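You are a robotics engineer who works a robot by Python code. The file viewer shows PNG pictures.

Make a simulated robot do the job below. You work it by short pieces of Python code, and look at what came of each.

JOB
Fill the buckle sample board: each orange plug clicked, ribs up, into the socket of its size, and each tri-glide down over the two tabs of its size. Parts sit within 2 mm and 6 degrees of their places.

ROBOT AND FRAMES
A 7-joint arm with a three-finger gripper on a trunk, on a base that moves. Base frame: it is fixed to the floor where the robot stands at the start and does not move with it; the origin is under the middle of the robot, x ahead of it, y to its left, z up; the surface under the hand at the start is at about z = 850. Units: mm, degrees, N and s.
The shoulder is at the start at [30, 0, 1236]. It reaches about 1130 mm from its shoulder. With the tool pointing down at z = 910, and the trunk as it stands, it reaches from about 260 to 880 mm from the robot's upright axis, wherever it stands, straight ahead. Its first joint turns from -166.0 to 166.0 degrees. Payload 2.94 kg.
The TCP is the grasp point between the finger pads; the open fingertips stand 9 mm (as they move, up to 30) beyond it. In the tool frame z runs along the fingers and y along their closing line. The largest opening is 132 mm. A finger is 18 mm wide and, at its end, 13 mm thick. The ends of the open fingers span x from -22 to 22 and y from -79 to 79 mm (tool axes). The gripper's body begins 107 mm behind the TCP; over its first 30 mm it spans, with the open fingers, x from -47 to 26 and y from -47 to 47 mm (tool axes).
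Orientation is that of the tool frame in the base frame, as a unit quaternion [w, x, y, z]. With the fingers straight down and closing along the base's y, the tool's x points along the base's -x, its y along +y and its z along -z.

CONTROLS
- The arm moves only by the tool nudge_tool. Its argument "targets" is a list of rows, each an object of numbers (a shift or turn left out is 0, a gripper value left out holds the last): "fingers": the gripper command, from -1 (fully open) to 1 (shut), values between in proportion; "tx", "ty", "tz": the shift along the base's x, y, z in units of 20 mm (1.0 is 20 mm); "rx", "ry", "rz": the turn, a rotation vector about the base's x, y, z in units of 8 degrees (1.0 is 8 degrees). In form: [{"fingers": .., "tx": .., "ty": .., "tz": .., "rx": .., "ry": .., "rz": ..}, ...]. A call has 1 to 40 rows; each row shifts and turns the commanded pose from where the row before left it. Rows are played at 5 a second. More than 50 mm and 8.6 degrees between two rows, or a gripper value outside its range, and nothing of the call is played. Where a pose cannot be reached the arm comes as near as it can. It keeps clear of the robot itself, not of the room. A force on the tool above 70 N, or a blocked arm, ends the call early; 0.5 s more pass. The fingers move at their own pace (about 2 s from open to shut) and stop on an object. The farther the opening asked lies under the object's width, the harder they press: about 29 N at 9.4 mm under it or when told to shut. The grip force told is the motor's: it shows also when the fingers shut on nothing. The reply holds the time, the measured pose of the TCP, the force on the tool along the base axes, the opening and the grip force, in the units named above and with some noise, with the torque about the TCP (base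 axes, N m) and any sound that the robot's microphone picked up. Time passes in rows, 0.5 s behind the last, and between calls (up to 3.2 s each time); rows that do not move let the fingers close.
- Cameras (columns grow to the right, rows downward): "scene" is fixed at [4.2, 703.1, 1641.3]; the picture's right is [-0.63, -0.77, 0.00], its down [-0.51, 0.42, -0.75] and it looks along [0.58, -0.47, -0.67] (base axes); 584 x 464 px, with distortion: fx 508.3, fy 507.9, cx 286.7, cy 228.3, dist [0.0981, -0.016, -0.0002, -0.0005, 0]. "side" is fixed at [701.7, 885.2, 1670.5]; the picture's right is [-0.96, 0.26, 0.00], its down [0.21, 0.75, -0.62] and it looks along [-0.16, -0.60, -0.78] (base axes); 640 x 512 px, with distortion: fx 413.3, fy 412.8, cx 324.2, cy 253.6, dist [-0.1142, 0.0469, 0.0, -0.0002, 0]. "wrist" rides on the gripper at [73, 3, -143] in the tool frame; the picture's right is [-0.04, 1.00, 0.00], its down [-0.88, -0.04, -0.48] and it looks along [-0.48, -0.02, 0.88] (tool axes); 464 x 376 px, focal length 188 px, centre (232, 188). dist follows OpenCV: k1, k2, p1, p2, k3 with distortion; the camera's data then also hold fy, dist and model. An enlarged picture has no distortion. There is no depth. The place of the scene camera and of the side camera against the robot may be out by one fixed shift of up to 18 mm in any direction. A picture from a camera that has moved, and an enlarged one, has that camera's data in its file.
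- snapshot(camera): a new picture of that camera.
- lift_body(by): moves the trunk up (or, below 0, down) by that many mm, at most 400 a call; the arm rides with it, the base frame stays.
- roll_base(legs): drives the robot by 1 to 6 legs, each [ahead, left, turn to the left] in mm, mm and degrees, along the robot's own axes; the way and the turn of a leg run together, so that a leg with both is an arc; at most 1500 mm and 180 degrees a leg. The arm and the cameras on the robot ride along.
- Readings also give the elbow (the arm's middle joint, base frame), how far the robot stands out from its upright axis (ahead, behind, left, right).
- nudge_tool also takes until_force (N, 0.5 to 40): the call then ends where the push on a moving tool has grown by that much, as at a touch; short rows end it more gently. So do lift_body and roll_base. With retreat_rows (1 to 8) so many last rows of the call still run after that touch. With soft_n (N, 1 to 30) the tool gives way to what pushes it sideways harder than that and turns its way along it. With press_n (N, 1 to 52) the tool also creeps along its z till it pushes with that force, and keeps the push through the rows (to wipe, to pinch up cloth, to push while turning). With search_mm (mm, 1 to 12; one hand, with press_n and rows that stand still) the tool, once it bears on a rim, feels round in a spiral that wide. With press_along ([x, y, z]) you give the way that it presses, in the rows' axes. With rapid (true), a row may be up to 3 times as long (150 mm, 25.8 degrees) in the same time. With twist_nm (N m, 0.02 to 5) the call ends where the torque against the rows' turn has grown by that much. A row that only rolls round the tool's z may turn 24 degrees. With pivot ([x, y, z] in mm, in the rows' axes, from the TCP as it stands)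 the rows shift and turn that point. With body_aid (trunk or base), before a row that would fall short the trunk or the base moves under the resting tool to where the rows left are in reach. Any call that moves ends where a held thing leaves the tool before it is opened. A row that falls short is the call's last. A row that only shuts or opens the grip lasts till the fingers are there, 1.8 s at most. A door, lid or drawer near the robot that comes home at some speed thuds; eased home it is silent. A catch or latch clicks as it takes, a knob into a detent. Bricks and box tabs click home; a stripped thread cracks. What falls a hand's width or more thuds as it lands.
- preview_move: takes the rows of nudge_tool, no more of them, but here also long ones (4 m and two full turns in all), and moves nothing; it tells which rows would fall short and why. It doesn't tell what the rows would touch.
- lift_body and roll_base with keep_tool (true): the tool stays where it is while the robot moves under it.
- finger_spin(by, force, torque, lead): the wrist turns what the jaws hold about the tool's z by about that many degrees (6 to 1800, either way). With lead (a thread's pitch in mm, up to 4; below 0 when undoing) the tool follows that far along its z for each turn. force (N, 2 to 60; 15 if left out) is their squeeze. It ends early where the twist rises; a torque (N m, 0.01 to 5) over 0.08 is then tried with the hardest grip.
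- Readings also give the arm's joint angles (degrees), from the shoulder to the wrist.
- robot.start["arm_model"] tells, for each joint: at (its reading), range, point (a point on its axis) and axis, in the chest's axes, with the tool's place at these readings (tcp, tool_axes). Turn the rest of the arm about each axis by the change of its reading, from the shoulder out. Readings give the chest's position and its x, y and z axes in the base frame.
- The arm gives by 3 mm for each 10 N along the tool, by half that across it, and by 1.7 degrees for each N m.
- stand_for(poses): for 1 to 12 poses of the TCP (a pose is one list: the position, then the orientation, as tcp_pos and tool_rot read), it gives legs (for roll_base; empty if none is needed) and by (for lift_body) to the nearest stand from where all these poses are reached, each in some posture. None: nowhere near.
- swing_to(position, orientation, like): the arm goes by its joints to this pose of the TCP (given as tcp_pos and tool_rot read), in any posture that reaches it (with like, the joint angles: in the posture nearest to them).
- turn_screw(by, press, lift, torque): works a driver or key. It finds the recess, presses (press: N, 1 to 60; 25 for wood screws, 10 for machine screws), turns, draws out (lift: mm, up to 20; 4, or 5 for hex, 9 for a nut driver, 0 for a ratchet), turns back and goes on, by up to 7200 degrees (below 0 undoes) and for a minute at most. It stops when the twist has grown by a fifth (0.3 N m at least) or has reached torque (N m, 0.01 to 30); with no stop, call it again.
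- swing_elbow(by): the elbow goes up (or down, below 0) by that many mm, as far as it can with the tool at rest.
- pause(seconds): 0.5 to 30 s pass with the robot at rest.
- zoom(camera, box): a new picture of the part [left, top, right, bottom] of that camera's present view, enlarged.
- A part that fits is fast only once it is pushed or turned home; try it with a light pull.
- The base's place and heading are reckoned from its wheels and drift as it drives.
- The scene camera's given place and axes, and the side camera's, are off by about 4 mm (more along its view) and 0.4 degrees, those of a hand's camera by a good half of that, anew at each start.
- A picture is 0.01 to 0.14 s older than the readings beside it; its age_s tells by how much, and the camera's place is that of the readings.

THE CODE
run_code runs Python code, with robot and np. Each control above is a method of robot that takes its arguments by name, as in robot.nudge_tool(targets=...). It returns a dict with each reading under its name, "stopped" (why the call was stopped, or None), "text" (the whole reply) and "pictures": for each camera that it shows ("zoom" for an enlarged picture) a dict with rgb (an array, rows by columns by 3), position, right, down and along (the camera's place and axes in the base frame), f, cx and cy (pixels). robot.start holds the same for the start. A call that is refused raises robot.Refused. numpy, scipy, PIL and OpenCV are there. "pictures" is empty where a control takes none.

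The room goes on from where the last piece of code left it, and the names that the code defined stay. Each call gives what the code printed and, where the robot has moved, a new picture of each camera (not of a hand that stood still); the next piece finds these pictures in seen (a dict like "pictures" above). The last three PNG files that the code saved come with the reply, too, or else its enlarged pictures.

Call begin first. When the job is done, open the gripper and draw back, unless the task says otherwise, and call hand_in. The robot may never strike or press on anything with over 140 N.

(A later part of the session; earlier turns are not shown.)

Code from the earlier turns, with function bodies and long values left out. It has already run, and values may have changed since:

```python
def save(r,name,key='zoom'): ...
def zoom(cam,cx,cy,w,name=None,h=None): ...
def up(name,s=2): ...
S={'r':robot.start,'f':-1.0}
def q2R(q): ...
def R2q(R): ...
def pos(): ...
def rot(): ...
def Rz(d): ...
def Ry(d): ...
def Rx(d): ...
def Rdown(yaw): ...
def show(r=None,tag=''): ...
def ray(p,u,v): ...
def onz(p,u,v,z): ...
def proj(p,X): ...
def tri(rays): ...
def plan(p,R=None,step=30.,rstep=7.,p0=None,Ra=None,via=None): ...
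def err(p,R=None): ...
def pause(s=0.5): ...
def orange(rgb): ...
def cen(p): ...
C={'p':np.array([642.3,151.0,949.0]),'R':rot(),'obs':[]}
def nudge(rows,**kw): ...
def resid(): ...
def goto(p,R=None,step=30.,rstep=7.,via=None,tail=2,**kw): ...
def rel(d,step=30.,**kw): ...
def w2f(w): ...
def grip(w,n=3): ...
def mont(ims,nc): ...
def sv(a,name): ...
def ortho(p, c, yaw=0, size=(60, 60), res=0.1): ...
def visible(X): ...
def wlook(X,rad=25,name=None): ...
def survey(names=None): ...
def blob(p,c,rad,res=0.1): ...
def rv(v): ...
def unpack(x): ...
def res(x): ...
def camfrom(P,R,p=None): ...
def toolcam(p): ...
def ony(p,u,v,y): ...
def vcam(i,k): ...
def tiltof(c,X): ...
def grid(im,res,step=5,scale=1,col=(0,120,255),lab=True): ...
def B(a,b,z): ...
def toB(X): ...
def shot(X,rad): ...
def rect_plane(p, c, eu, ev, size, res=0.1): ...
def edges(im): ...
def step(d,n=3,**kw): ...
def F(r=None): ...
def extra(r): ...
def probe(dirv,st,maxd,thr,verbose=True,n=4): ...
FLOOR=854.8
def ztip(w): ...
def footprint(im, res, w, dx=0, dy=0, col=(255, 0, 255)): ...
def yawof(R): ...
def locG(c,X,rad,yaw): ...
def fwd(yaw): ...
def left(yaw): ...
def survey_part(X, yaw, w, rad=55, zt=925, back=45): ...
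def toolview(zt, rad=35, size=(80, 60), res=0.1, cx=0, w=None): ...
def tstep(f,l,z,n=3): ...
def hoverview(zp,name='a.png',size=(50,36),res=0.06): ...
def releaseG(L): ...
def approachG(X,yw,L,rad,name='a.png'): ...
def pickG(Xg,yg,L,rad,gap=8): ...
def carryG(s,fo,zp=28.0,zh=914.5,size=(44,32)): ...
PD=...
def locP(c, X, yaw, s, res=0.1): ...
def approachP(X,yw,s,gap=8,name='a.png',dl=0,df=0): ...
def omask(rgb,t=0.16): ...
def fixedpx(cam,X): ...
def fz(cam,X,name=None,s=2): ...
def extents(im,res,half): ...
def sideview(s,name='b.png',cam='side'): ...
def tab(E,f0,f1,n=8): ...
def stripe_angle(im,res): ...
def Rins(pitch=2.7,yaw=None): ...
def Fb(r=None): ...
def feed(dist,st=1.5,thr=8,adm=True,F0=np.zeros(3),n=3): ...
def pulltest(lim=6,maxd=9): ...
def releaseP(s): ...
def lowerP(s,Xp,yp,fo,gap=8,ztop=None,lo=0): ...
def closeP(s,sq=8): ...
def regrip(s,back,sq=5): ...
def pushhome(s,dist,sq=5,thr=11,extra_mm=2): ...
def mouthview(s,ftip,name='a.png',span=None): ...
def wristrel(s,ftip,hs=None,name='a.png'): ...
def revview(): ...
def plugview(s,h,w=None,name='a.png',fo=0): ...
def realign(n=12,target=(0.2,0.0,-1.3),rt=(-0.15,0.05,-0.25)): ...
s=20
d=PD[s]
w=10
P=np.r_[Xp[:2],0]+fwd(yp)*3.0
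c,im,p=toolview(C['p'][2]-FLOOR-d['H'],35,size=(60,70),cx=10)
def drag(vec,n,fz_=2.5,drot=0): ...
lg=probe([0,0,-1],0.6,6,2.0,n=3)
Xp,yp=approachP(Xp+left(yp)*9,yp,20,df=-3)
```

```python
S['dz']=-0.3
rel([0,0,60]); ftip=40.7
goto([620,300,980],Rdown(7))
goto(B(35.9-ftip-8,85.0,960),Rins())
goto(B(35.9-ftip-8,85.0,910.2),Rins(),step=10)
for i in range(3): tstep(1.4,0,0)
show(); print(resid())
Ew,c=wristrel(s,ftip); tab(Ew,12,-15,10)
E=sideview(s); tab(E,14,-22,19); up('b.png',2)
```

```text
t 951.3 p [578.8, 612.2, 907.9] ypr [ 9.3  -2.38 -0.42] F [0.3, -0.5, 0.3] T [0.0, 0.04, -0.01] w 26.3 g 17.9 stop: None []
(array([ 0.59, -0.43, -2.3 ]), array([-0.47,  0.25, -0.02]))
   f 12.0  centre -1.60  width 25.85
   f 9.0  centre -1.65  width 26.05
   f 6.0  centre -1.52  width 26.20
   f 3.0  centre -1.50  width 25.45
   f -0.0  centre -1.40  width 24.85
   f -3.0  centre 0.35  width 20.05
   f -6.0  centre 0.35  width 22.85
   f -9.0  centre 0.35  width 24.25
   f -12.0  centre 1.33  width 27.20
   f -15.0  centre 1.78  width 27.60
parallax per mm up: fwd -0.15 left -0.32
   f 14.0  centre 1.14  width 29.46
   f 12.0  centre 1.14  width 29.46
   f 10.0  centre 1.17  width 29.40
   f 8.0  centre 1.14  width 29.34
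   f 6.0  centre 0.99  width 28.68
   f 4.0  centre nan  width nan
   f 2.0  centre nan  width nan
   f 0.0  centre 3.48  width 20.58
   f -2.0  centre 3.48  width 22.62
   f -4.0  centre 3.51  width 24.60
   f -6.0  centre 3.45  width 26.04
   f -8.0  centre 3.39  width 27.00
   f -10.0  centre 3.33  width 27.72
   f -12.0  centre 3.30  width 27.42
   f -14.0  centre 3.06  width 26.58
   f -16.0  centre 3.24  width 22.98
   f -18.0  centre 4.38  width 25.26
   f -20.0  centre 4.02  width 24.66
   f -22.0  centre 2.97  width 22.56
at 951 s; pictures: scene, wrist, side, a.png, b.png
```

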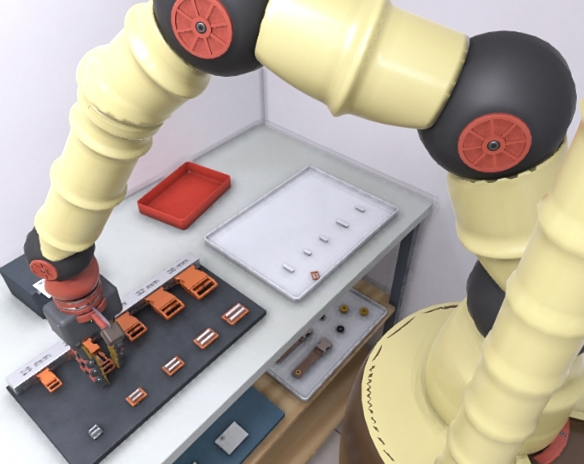

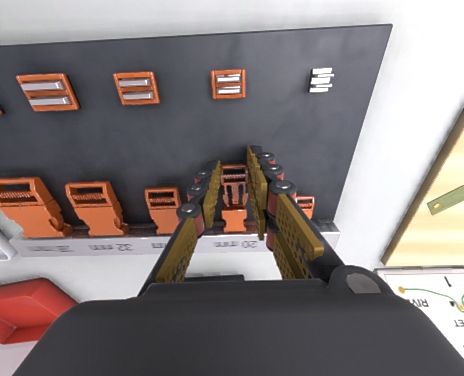

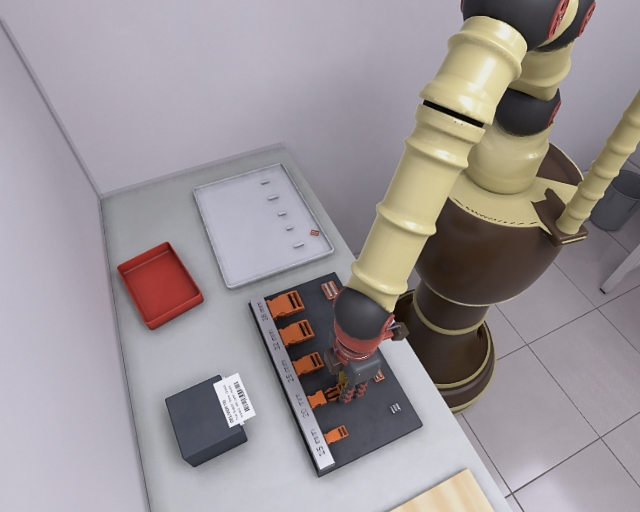

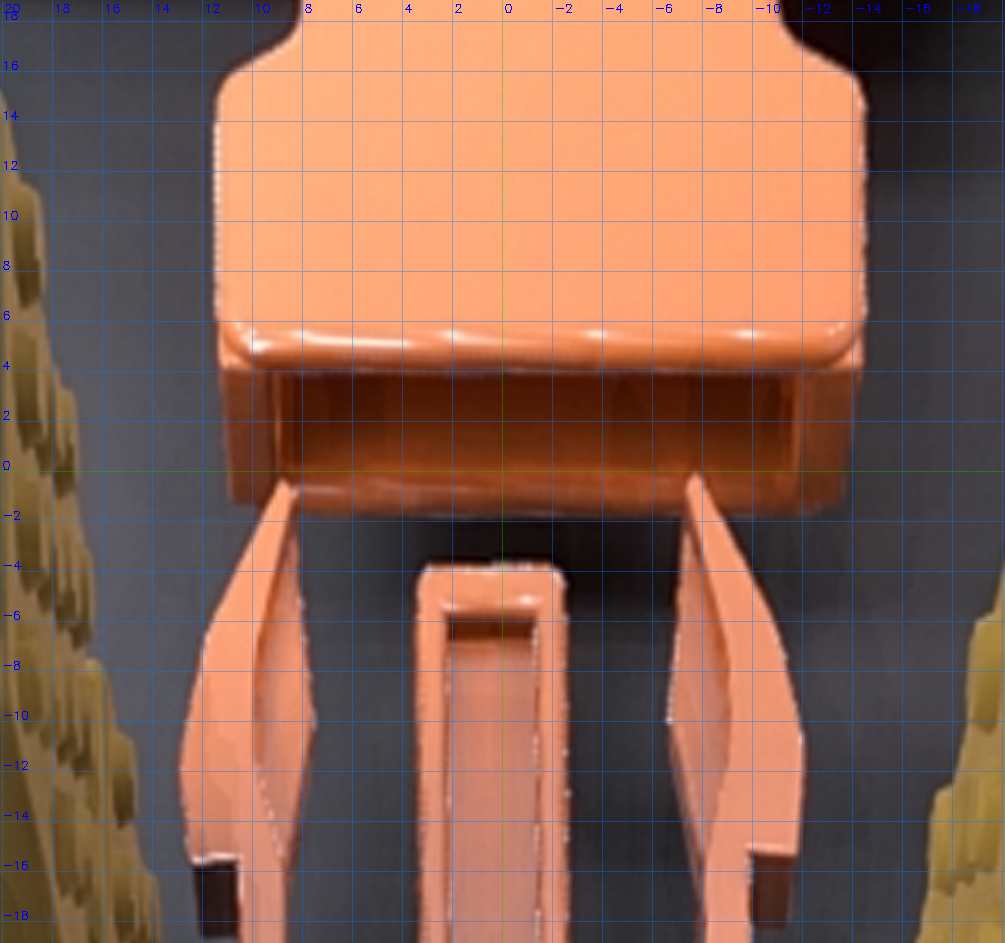

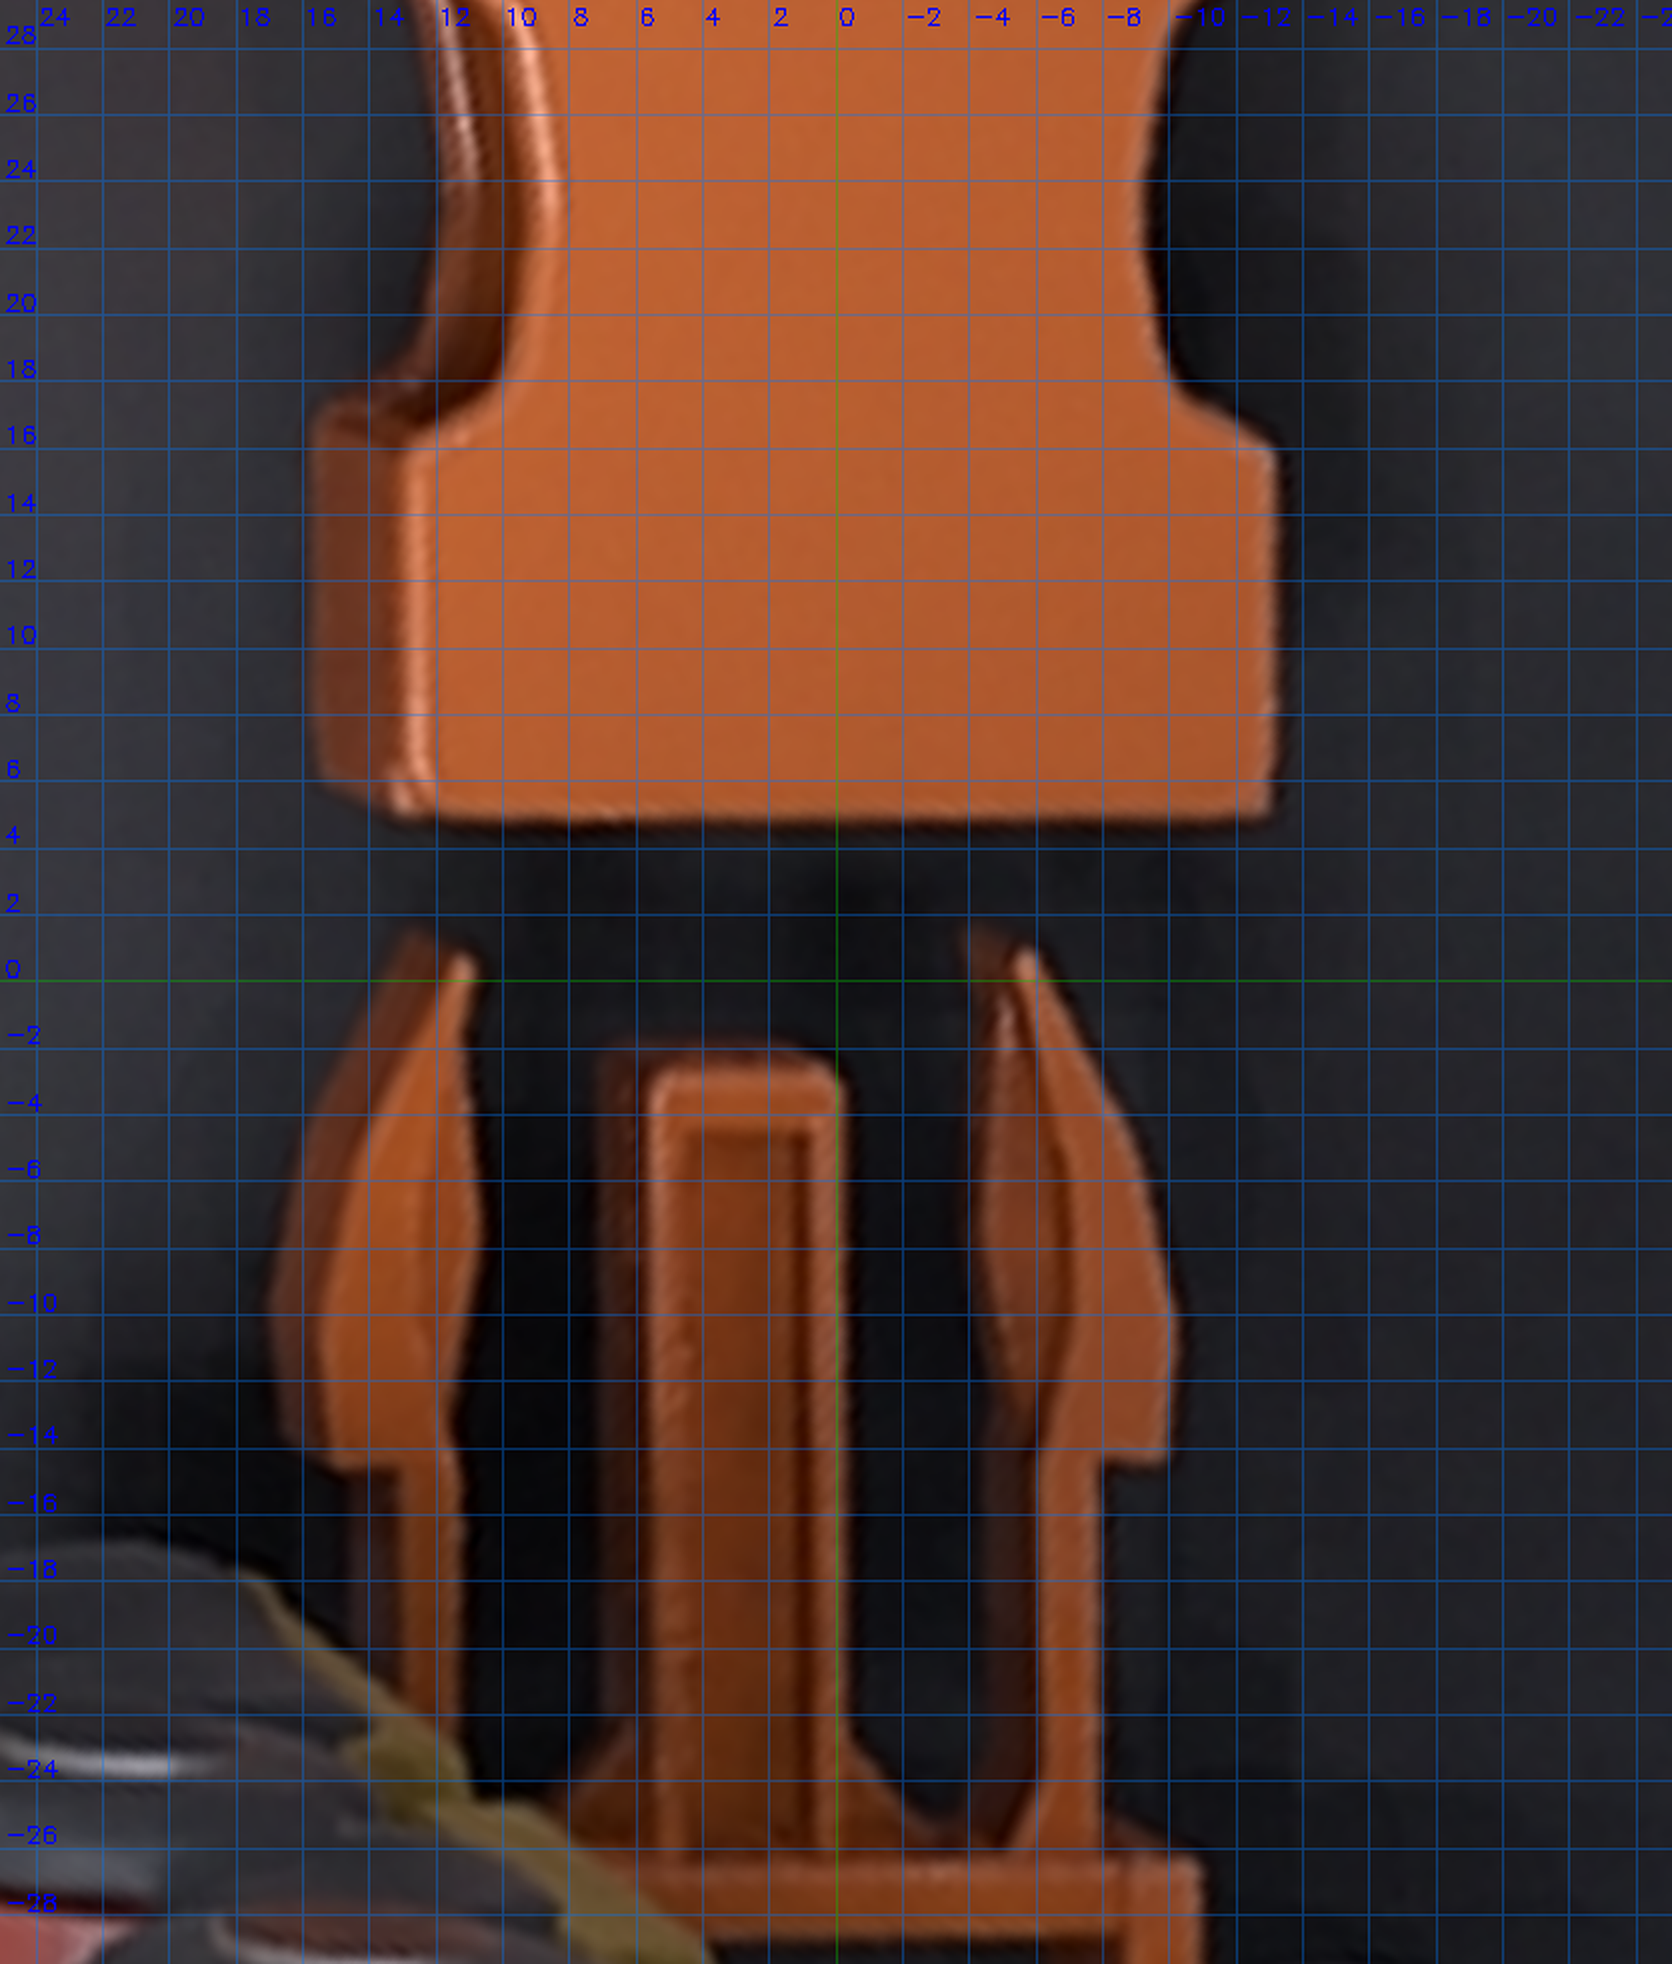

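```python
tstep(0.5,-1.6,0)
Ew,c=wristrel(s,ftip,name='c.png'); tab(Ew,9,-6,6)
ok=feed(8,1.0,2.0)
if ok: ok=feed(11,1.0,8)
c=mouthview(s,26,span=40); E=sideview(s)
```

```text
f 9.0  centre -0.30  width 25.95
   f 6.0  centre -0.28  width 25.90
   f 3.0  centre -0.15  width 25.65
   f -0.0  centre -0.05  width 24.85
   f -3.0  centre 0.35  width 20.05
   f -6.0  centre 0.35  width 22.85
  cmd [ -7.09  83.42 910.2 ] read [ -4.91  82.79 909.1 ] F [-0.43 -0.29 -0.31] T [ 0.01 -0.01 -0.01] w 26.3 []
  cmd [ -6.09  83.42 910.2 ] read [ -4.69  84.17 908.7 ] F [-0.28 -0.1  -0.07] T [-0.01  0.01  0.02] w 26.3 []
  cmd [ -5.09  83.42 910.2 ] read [ -4.48  84.24 908.8 ] F [ 0.07  0.13 -0.35] T [ 0.02  0.02 -0.03] w 26.3 []
  cmd [ -4.09  83.42 910.2 ] read [ -2.51  84.53 907.7 ] F [-0.16 -0.15 -0.03] T [ 0.02 -0.   -0.01] w 26.3 []
  cmd [ -3.09  83.42 910.2 ] read [ -2.62  83.84 908.  ] F [ 0.16  0.39 -0.02] T [0.   0.02 0.01] w 26.3 []
  cmd [ -2.09  83.42 910.2 ] read [ -1.4   83.85 908.1 ] F [-0.04  0.34 -0.18] T [0.02 0.01 0.01] w 26.3 []
  cmd [ -1.09  83.42 910.2 ] read [ -0.86  84.07 908.7 ] F [-0.2  -0.13  0.07] T [0.02 0.03 0.  ] w 26.3 []
  cmd [ -0.09  83.42 910.2 ] read [  0.68  84.84 908.7 ] F [-0.03 -0.13 -0.15] T [-0.02  0.   -0.02] w 26.3 []
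  cmd [  0.91  83.42 910.2 ] read [ -0.05  84.04 909.  ] F [ 0.25 -0.15 -0.03] T [-0.01 -0.02 -0.02] w 26.3 []
  cmd [  1.91  83.42 910.2 ] read [  1.9   84.24 908.1 ] F [-1.19 -0.78 -0.05] T [ 0.01  0.02 -0.05] w 26.3 []
  cmd [  2.91  83.42 910.2 ] read [  5.28  85.12 908.  ] F [-1.2  -0.93  0.01] T [-0.    0.04 -0.01] w 26.3 []
  cmd [  3.91  83.35 910.2 ] read [  5.09  83.94 906.9 ] F [-1.95 -0.58 -0.17] T [-0.    0.06 -0.07] w 26.3 []
  cmd [  4.91  83.35 910.2 ] read [  6.39  84.44 907.6 ] F [-2.78  0.03 -0.28] T [ 0.01  0.04 -0.01] w 26.3 []
  cmd [  5.91  83.35 910.2 ] read [  6.86  84.87 907.6 ] F [-2.53 -1.09 -0.27] T [-0.02  0.11 -0.04] w 26.3 []
  cmd [  6.91  83.26 910.2 ] read [  7.84  84.01 908.8 ] F [-3.92 -0.58 -0.01] T [ 0.02  0.09 -0.05] w 26.3 []
  cmd [  7.91  83.26 910.2 ] read [  8.66  84.08 908.  ] F [-3.44 -0.28 -0.16] T [-0.01  0.11 -0.02] w 26.3 []
  cmd [  8.91  83.26 910.2 ] read [  9.17  84.1  908.  ] F [-1.08 -0.6  -0.35] T [-0.03  0.06 -0.03] w 26.3 []
  cmd [  9.91  83.26 910.2 ] read [ 11.55  84.43 907.8 ] F [-2.08 -0.77  0.97] T [-0.01  0.04  0.  ] w 26.3 []
  cmd [ 10.91  83.26 910.35] read [ 11.62  83.61 907.4 ] F [-1.8  -1.28 -1.64] T [-0.03  0.12 -0.09] w 26.3 []
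parallax per mm up: fwd -0.15 left -0.32
at 970 s; pictures: scene, wrist, side, c.png, a.png, b.png
```

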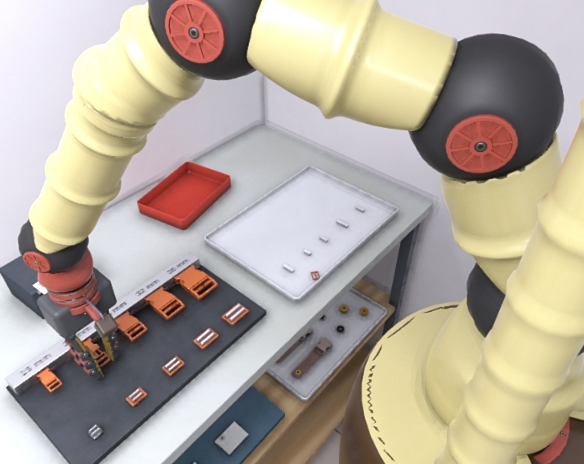

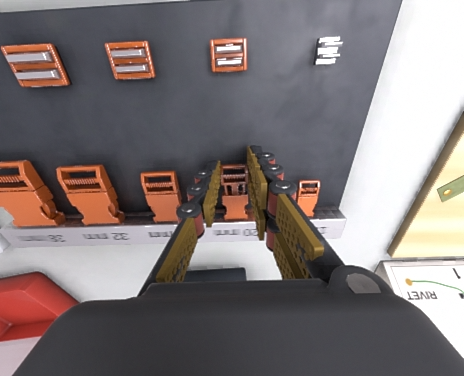

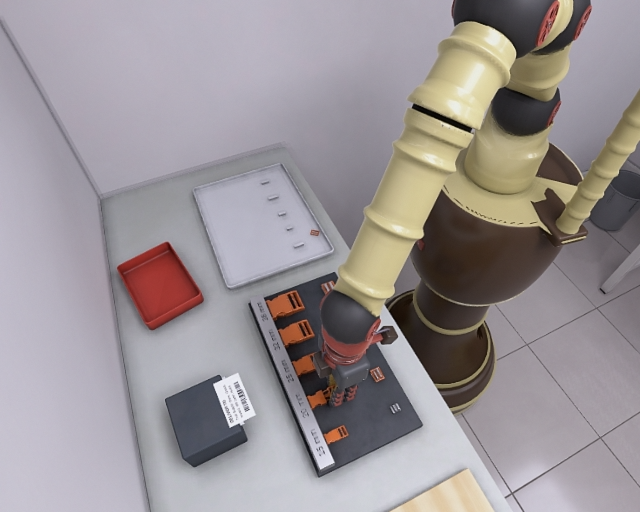

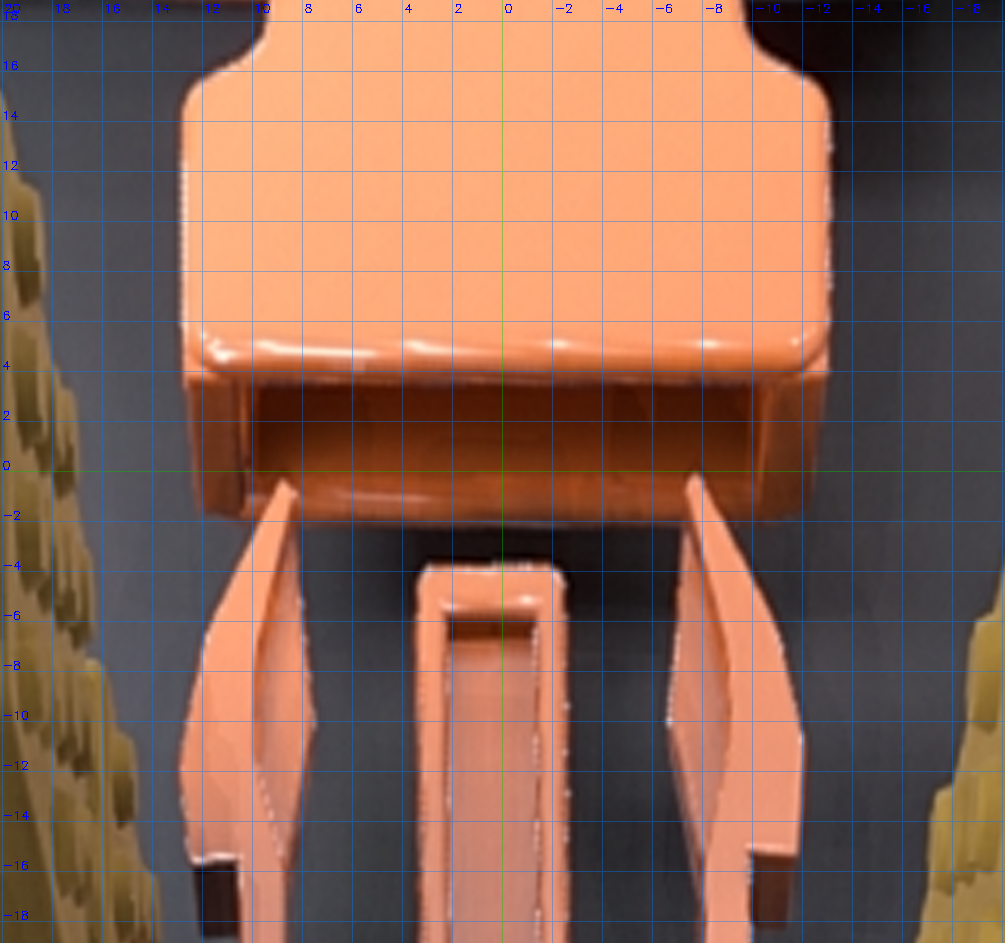

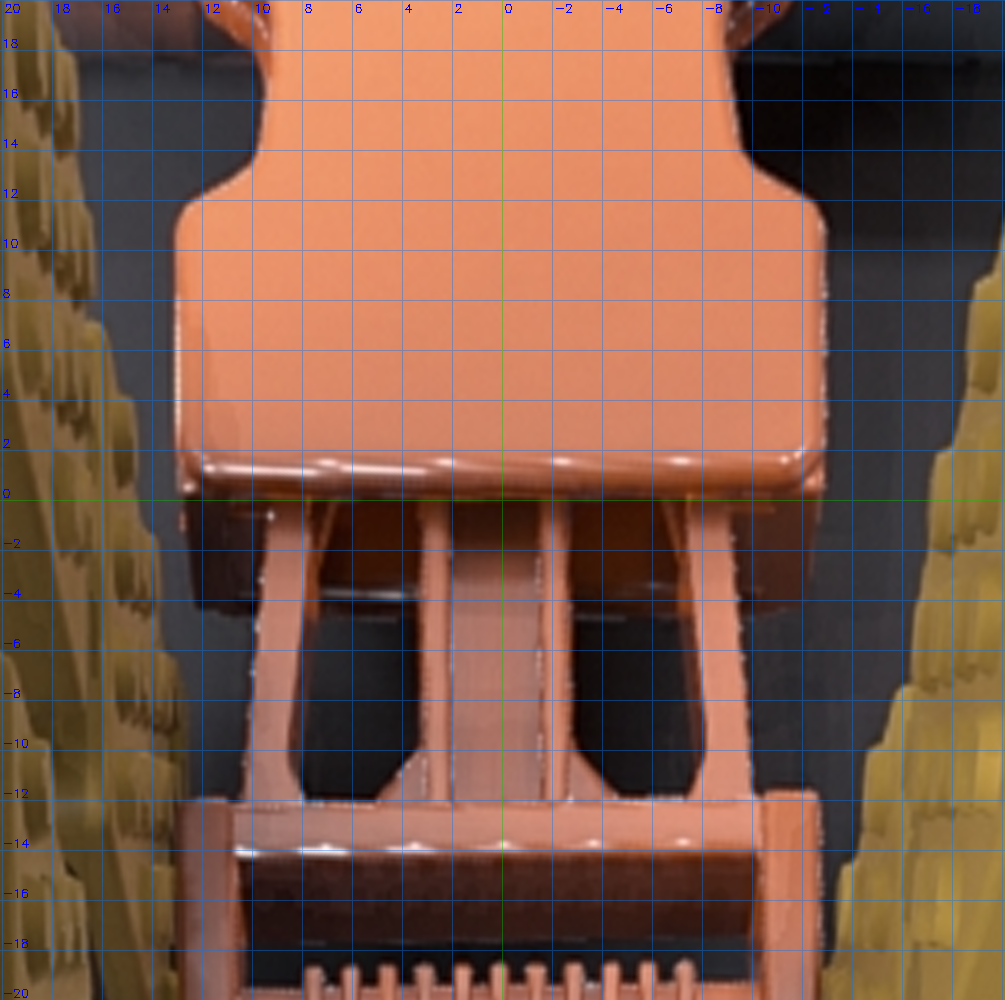

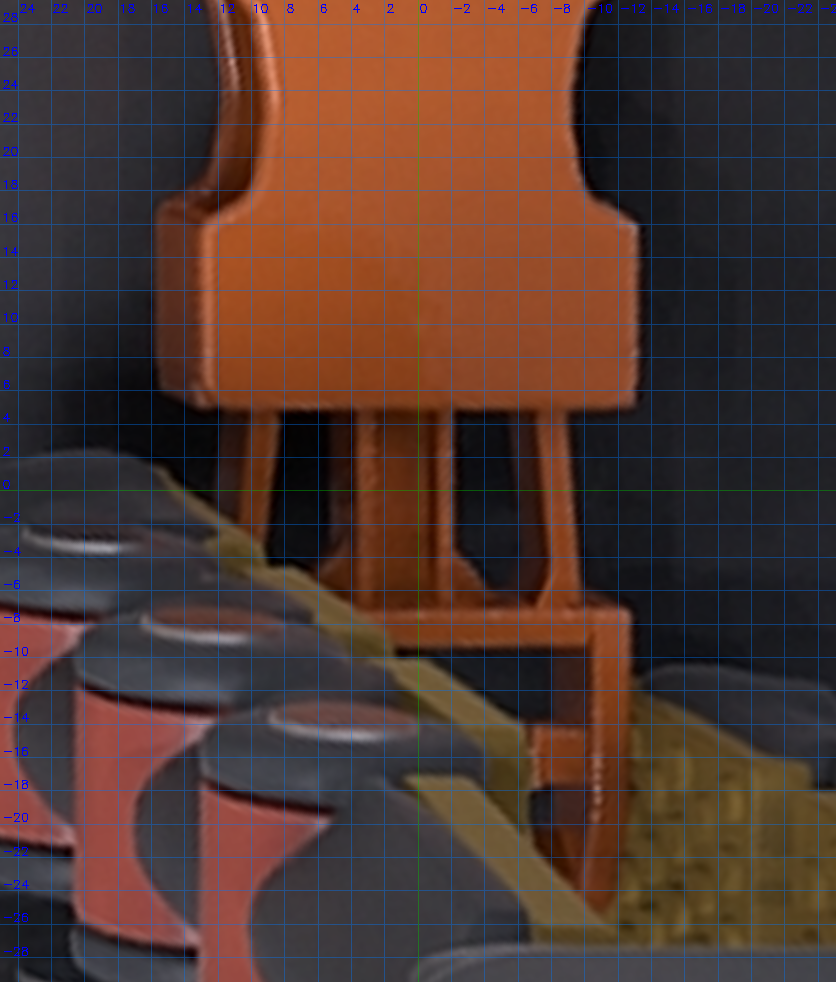

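```python
s=20; d=PD[s]
print(feed(1.5,0.75,5))
regrip(s,9)
show()
```

```text
cmd [ 11.66  83.26 910.35] read [ 12.3  83.4 908.6] F [-2.08 -0.61 -0.59] T [-0.02  0.05  0.01] w 26.3 []
  cmd [ 12.41  83.26 910.35] read [ 12.71  83.44 908.6 ] F [-1.14 -0.4  -0.67] T [ 0.01  0.05 -0.06] w 26.3 []
True
[ 0.72 -0.06  0.42]
 t 976.1 p [591.2, 613.7, 907.9] ypr [ 9.07 -2.63 -0.21] F [0.0, 0.8, 0.1] T [0.01, 0.01, 0.01] w 32.8 g 0.0 stop: None []
at 976 s; pictures: scene, wrist, side, a.png
```

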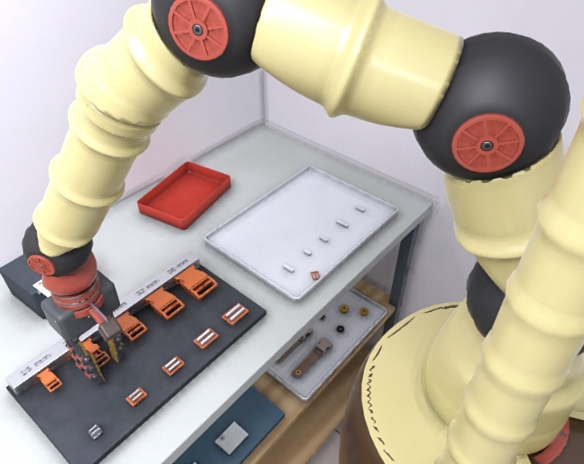

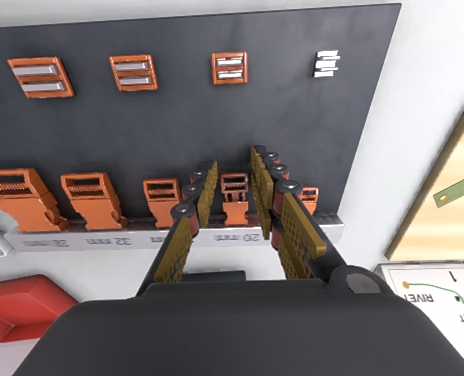

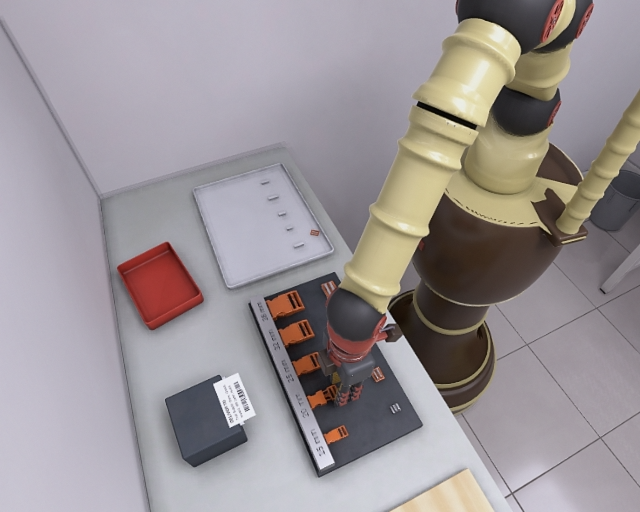

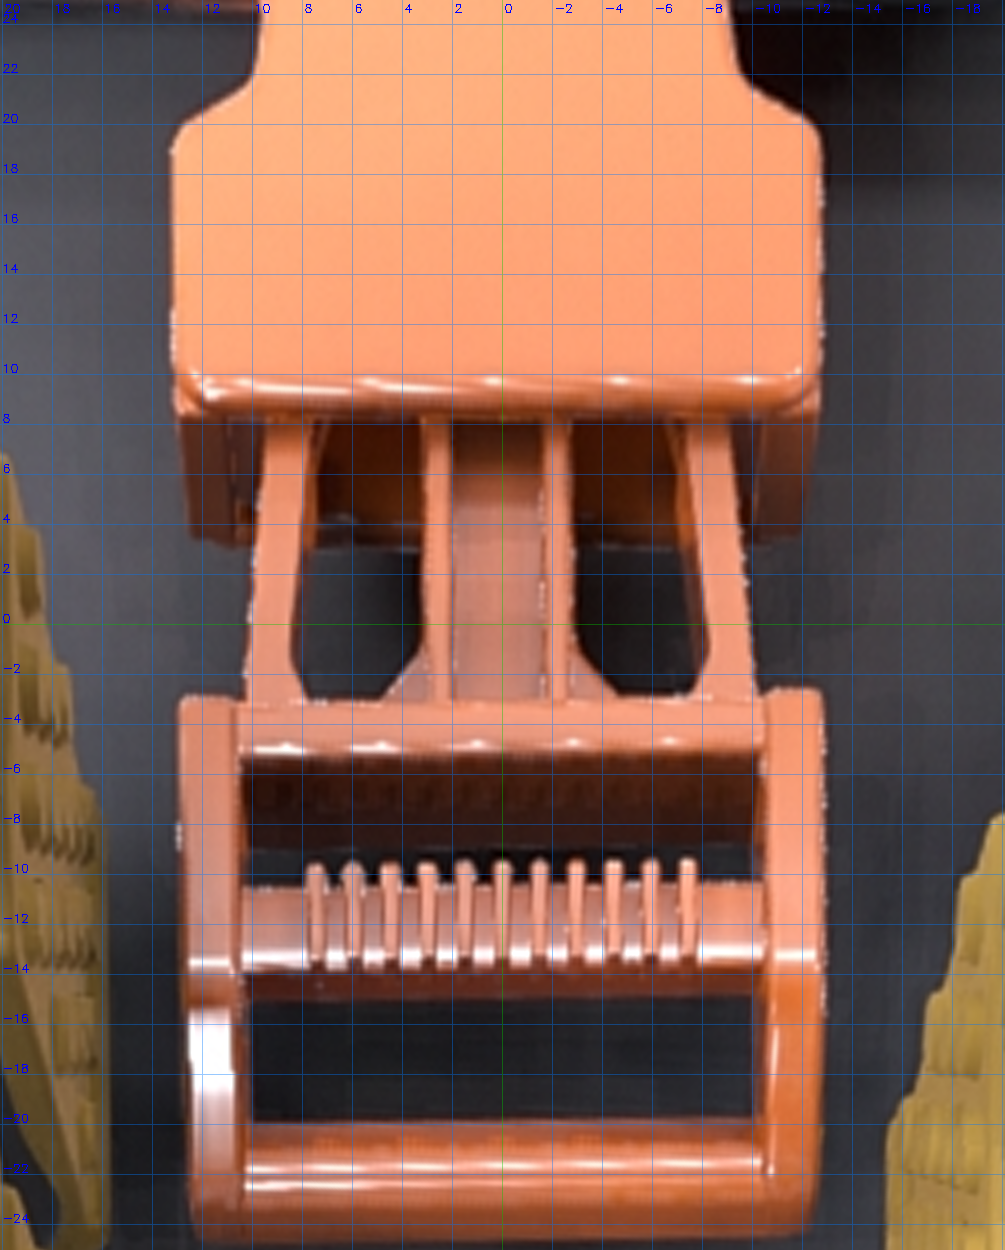

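```python
tstep(-0.6,0.1,0)
pushhome(s,16,sq=4,thr=8)
c=mouthview(s,26,span=60)
```

```text
t 980.2 p [588.8, 613.9, 906.3] ypr [ 9.06 -2.52 -0.08] F [-0.7, 0.5, -0.7] T [0.01, 0.04, 0.01] w 26.5 g 9.9 stop: None []
[-0.59  0.26  0.11]
  cmd [  2.91  83.31 910.35] read [  2.7   83.51 907.7 ] F [-1.74  1.12 -0.33] w 26.5 []
  cmd [  3.91  83.4  910.35] read [  4.76  84.39 907.1 ] F [-2.49  1.58  0.05] w 26.5 []
  cmd [  4.91  83.52 910.35] read [  4.69  83.29 907.4 ] F [-2.67  1.15  0.08] w 26.5 []
  cmd [  5.91  83.62 910.35] read [  6.61  83.9  908.  ] F [-2.42  0.75 -0.09] w 26.5 []
  cmd [  6.91  83.62 910.35] read [  9.41  84.37 907.8 ] F [-3.14 -0.27 -0.13] w 26.5 []
  cmd [  7.91  83.62 910.35] read [  9.92  84.39 907.8 ] F [-0.89  0.02 -0.1 ] w 26.5 []
  cmd [  8.91  83.62 910.35] read [  9.86  84.6  908.8 ] F [-0.99 -0.53  0.25] w 26.5 []
  cmd [  9.91  83.62 910.35] read [ 10.91  84.23 908.1 ] F [-2.66  0.27 -0.04] w 26.5 []
  cmd [ 10.91  83.62 910.35] read [ 11.53  84.94 907.7 ] F [-2.45  1.21  0.17] w 26.5 []
  cmd [ 11.91  83.71 910.35] read [ 13.29  84.56 907.1 ] F [-0.66 -1.34 -0.14] w 26.5 ['heard: snap']
  cmd [ 12.91  83.6  910.35] read [ 13.31  84.66 907.1 ] F [-2.89 -2.48  0.4 ] w 26.5 []
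  cmd [ 13.91  83.41 910.35] read [ 14.82  84.62 906.9 ] F [-4.63 -2.38  1.22] w 26.5 []
at 991 s; pictures: scene, wrist, side, a.png
```

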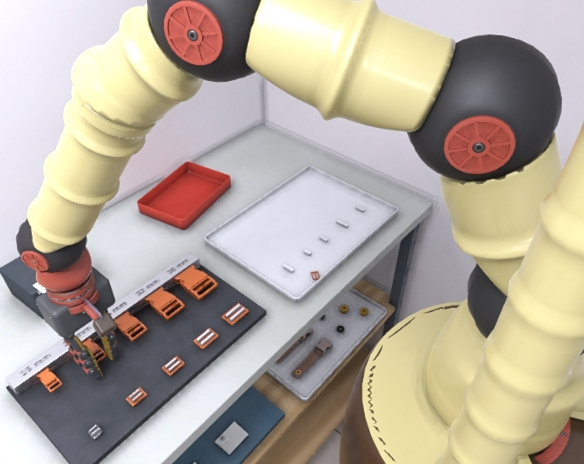

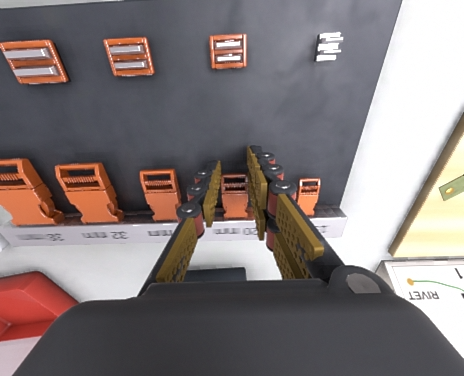

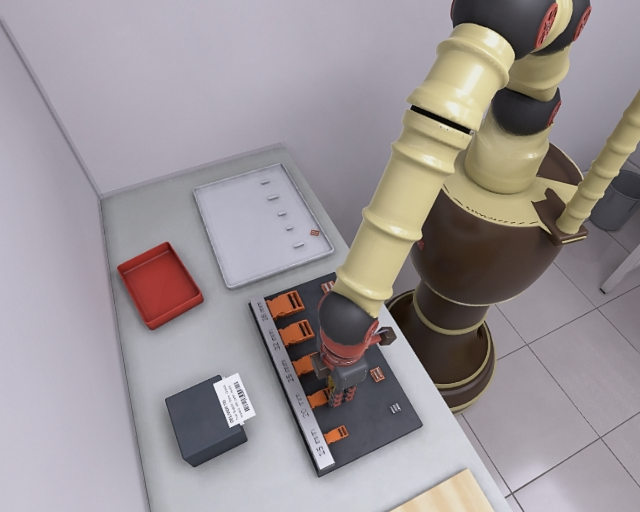

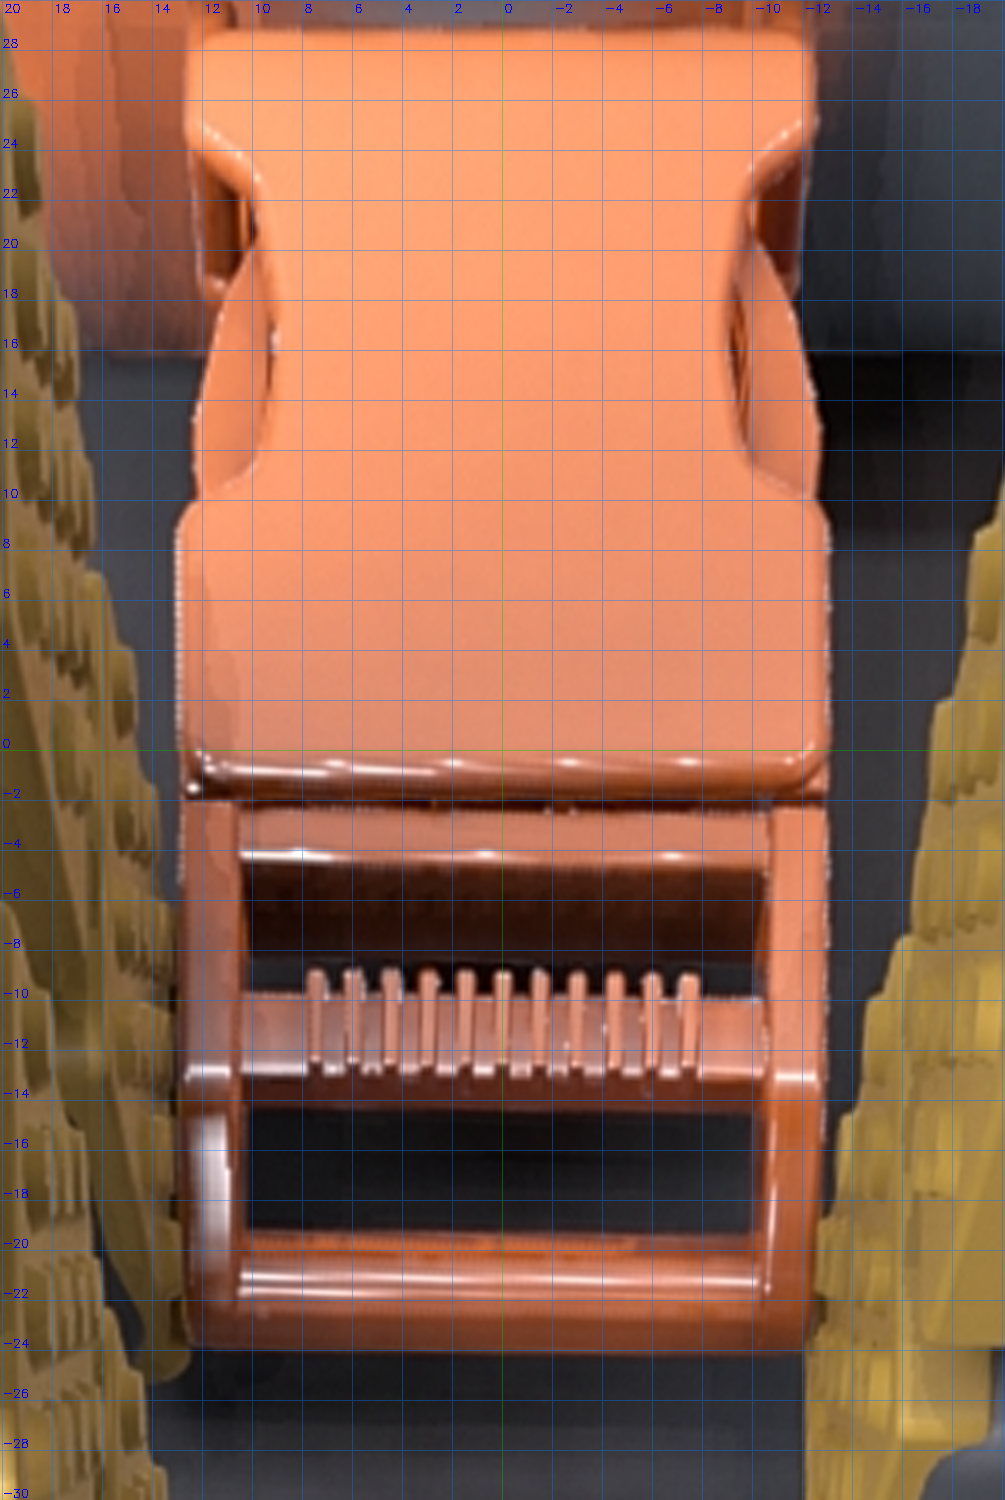

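```python
tstep(0,-0.2,0)
pulltest(3.0,6)
c=mouthview(s,26,span=60,name='b.png')
releaseP(20); S['dz']=0
show()
```

```text
pull cmd [ 12.91  83.21 910.35] read [ 14.8   84.52 906.8 ] F [-1.76 -1.33  0.05] []
  pull cmd [ 11.91  83.21 910.35] read [ 14.71  84.54 906.9 ] F [ 2.03 -1.52  0.05] []
  pull cmd [ 10.91  83.21 910.35] read [ 12.57  84.47 907.7 ] F [ 4.13 -1.81  0.18] []
  relaxed [-0.11 -1.07  0.11]
 t 1000.1 p [600.1, 615.4, 968.8] ypr [ 9.07 -2.62 -0.32] F [-0.3, -0.5, 0.5] T [-0.02, 0.0, -0.01] w 34.5 g 0.1 stop: None []
at 1000 s; pictures: scene, wrist, side, b.png
```

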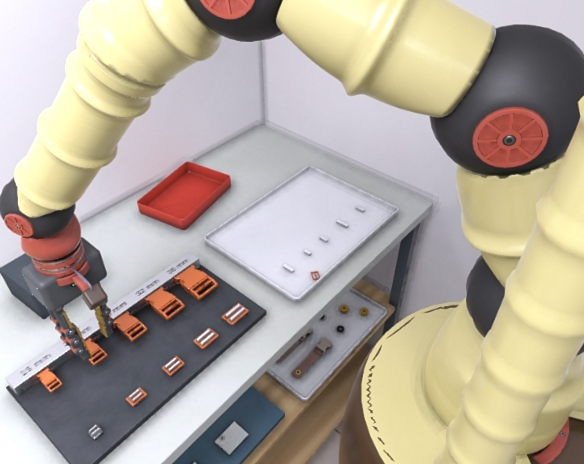

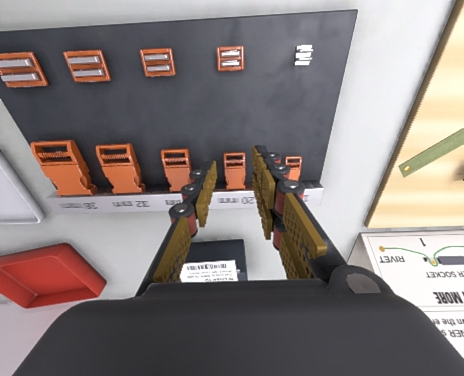

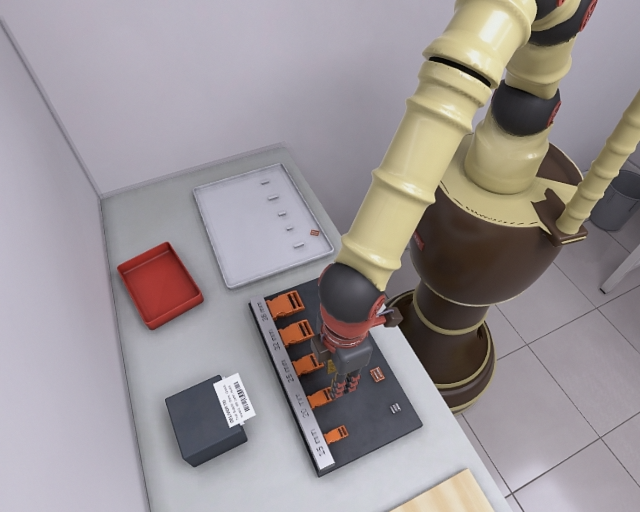

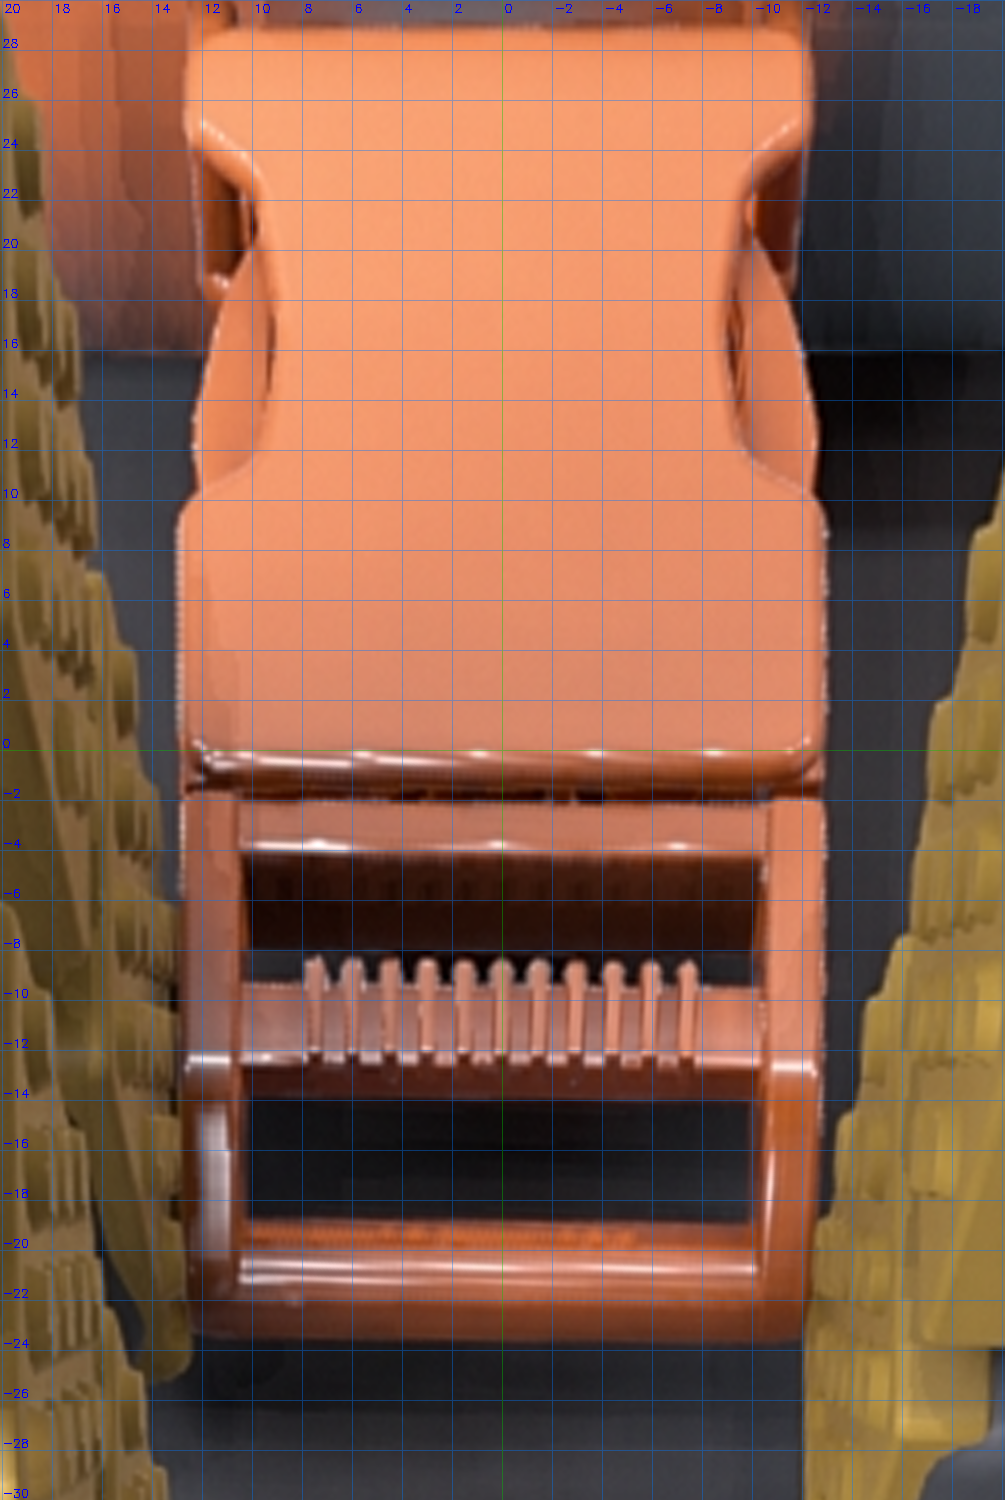

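```python
goto([600,615,985],Rdown(9))
goto([534.3,182.5,985],Rdown(63))
Xg,yg=approachG([534.3,182.5,856.3],63.05,21.7,19)
show()
```

```text
[533.05 181.41 856.3 ] 63.14999999999954 [16.85 21.93] False (array([-0.19,  1.69, -2.8 ]), array([-0.04, -0.16, -0.38]))
 t 1009.3 p [554.5, 224.3, 922.2] ypr [62.67 -0.04 -0.16] F [-0.4, -0.4, 0.5] T [-0.01, 0.02, 0.01] w 131.9 g 0.0 stop: None []
at 1009 s; pictures: scene, wrist, side, a.png
```

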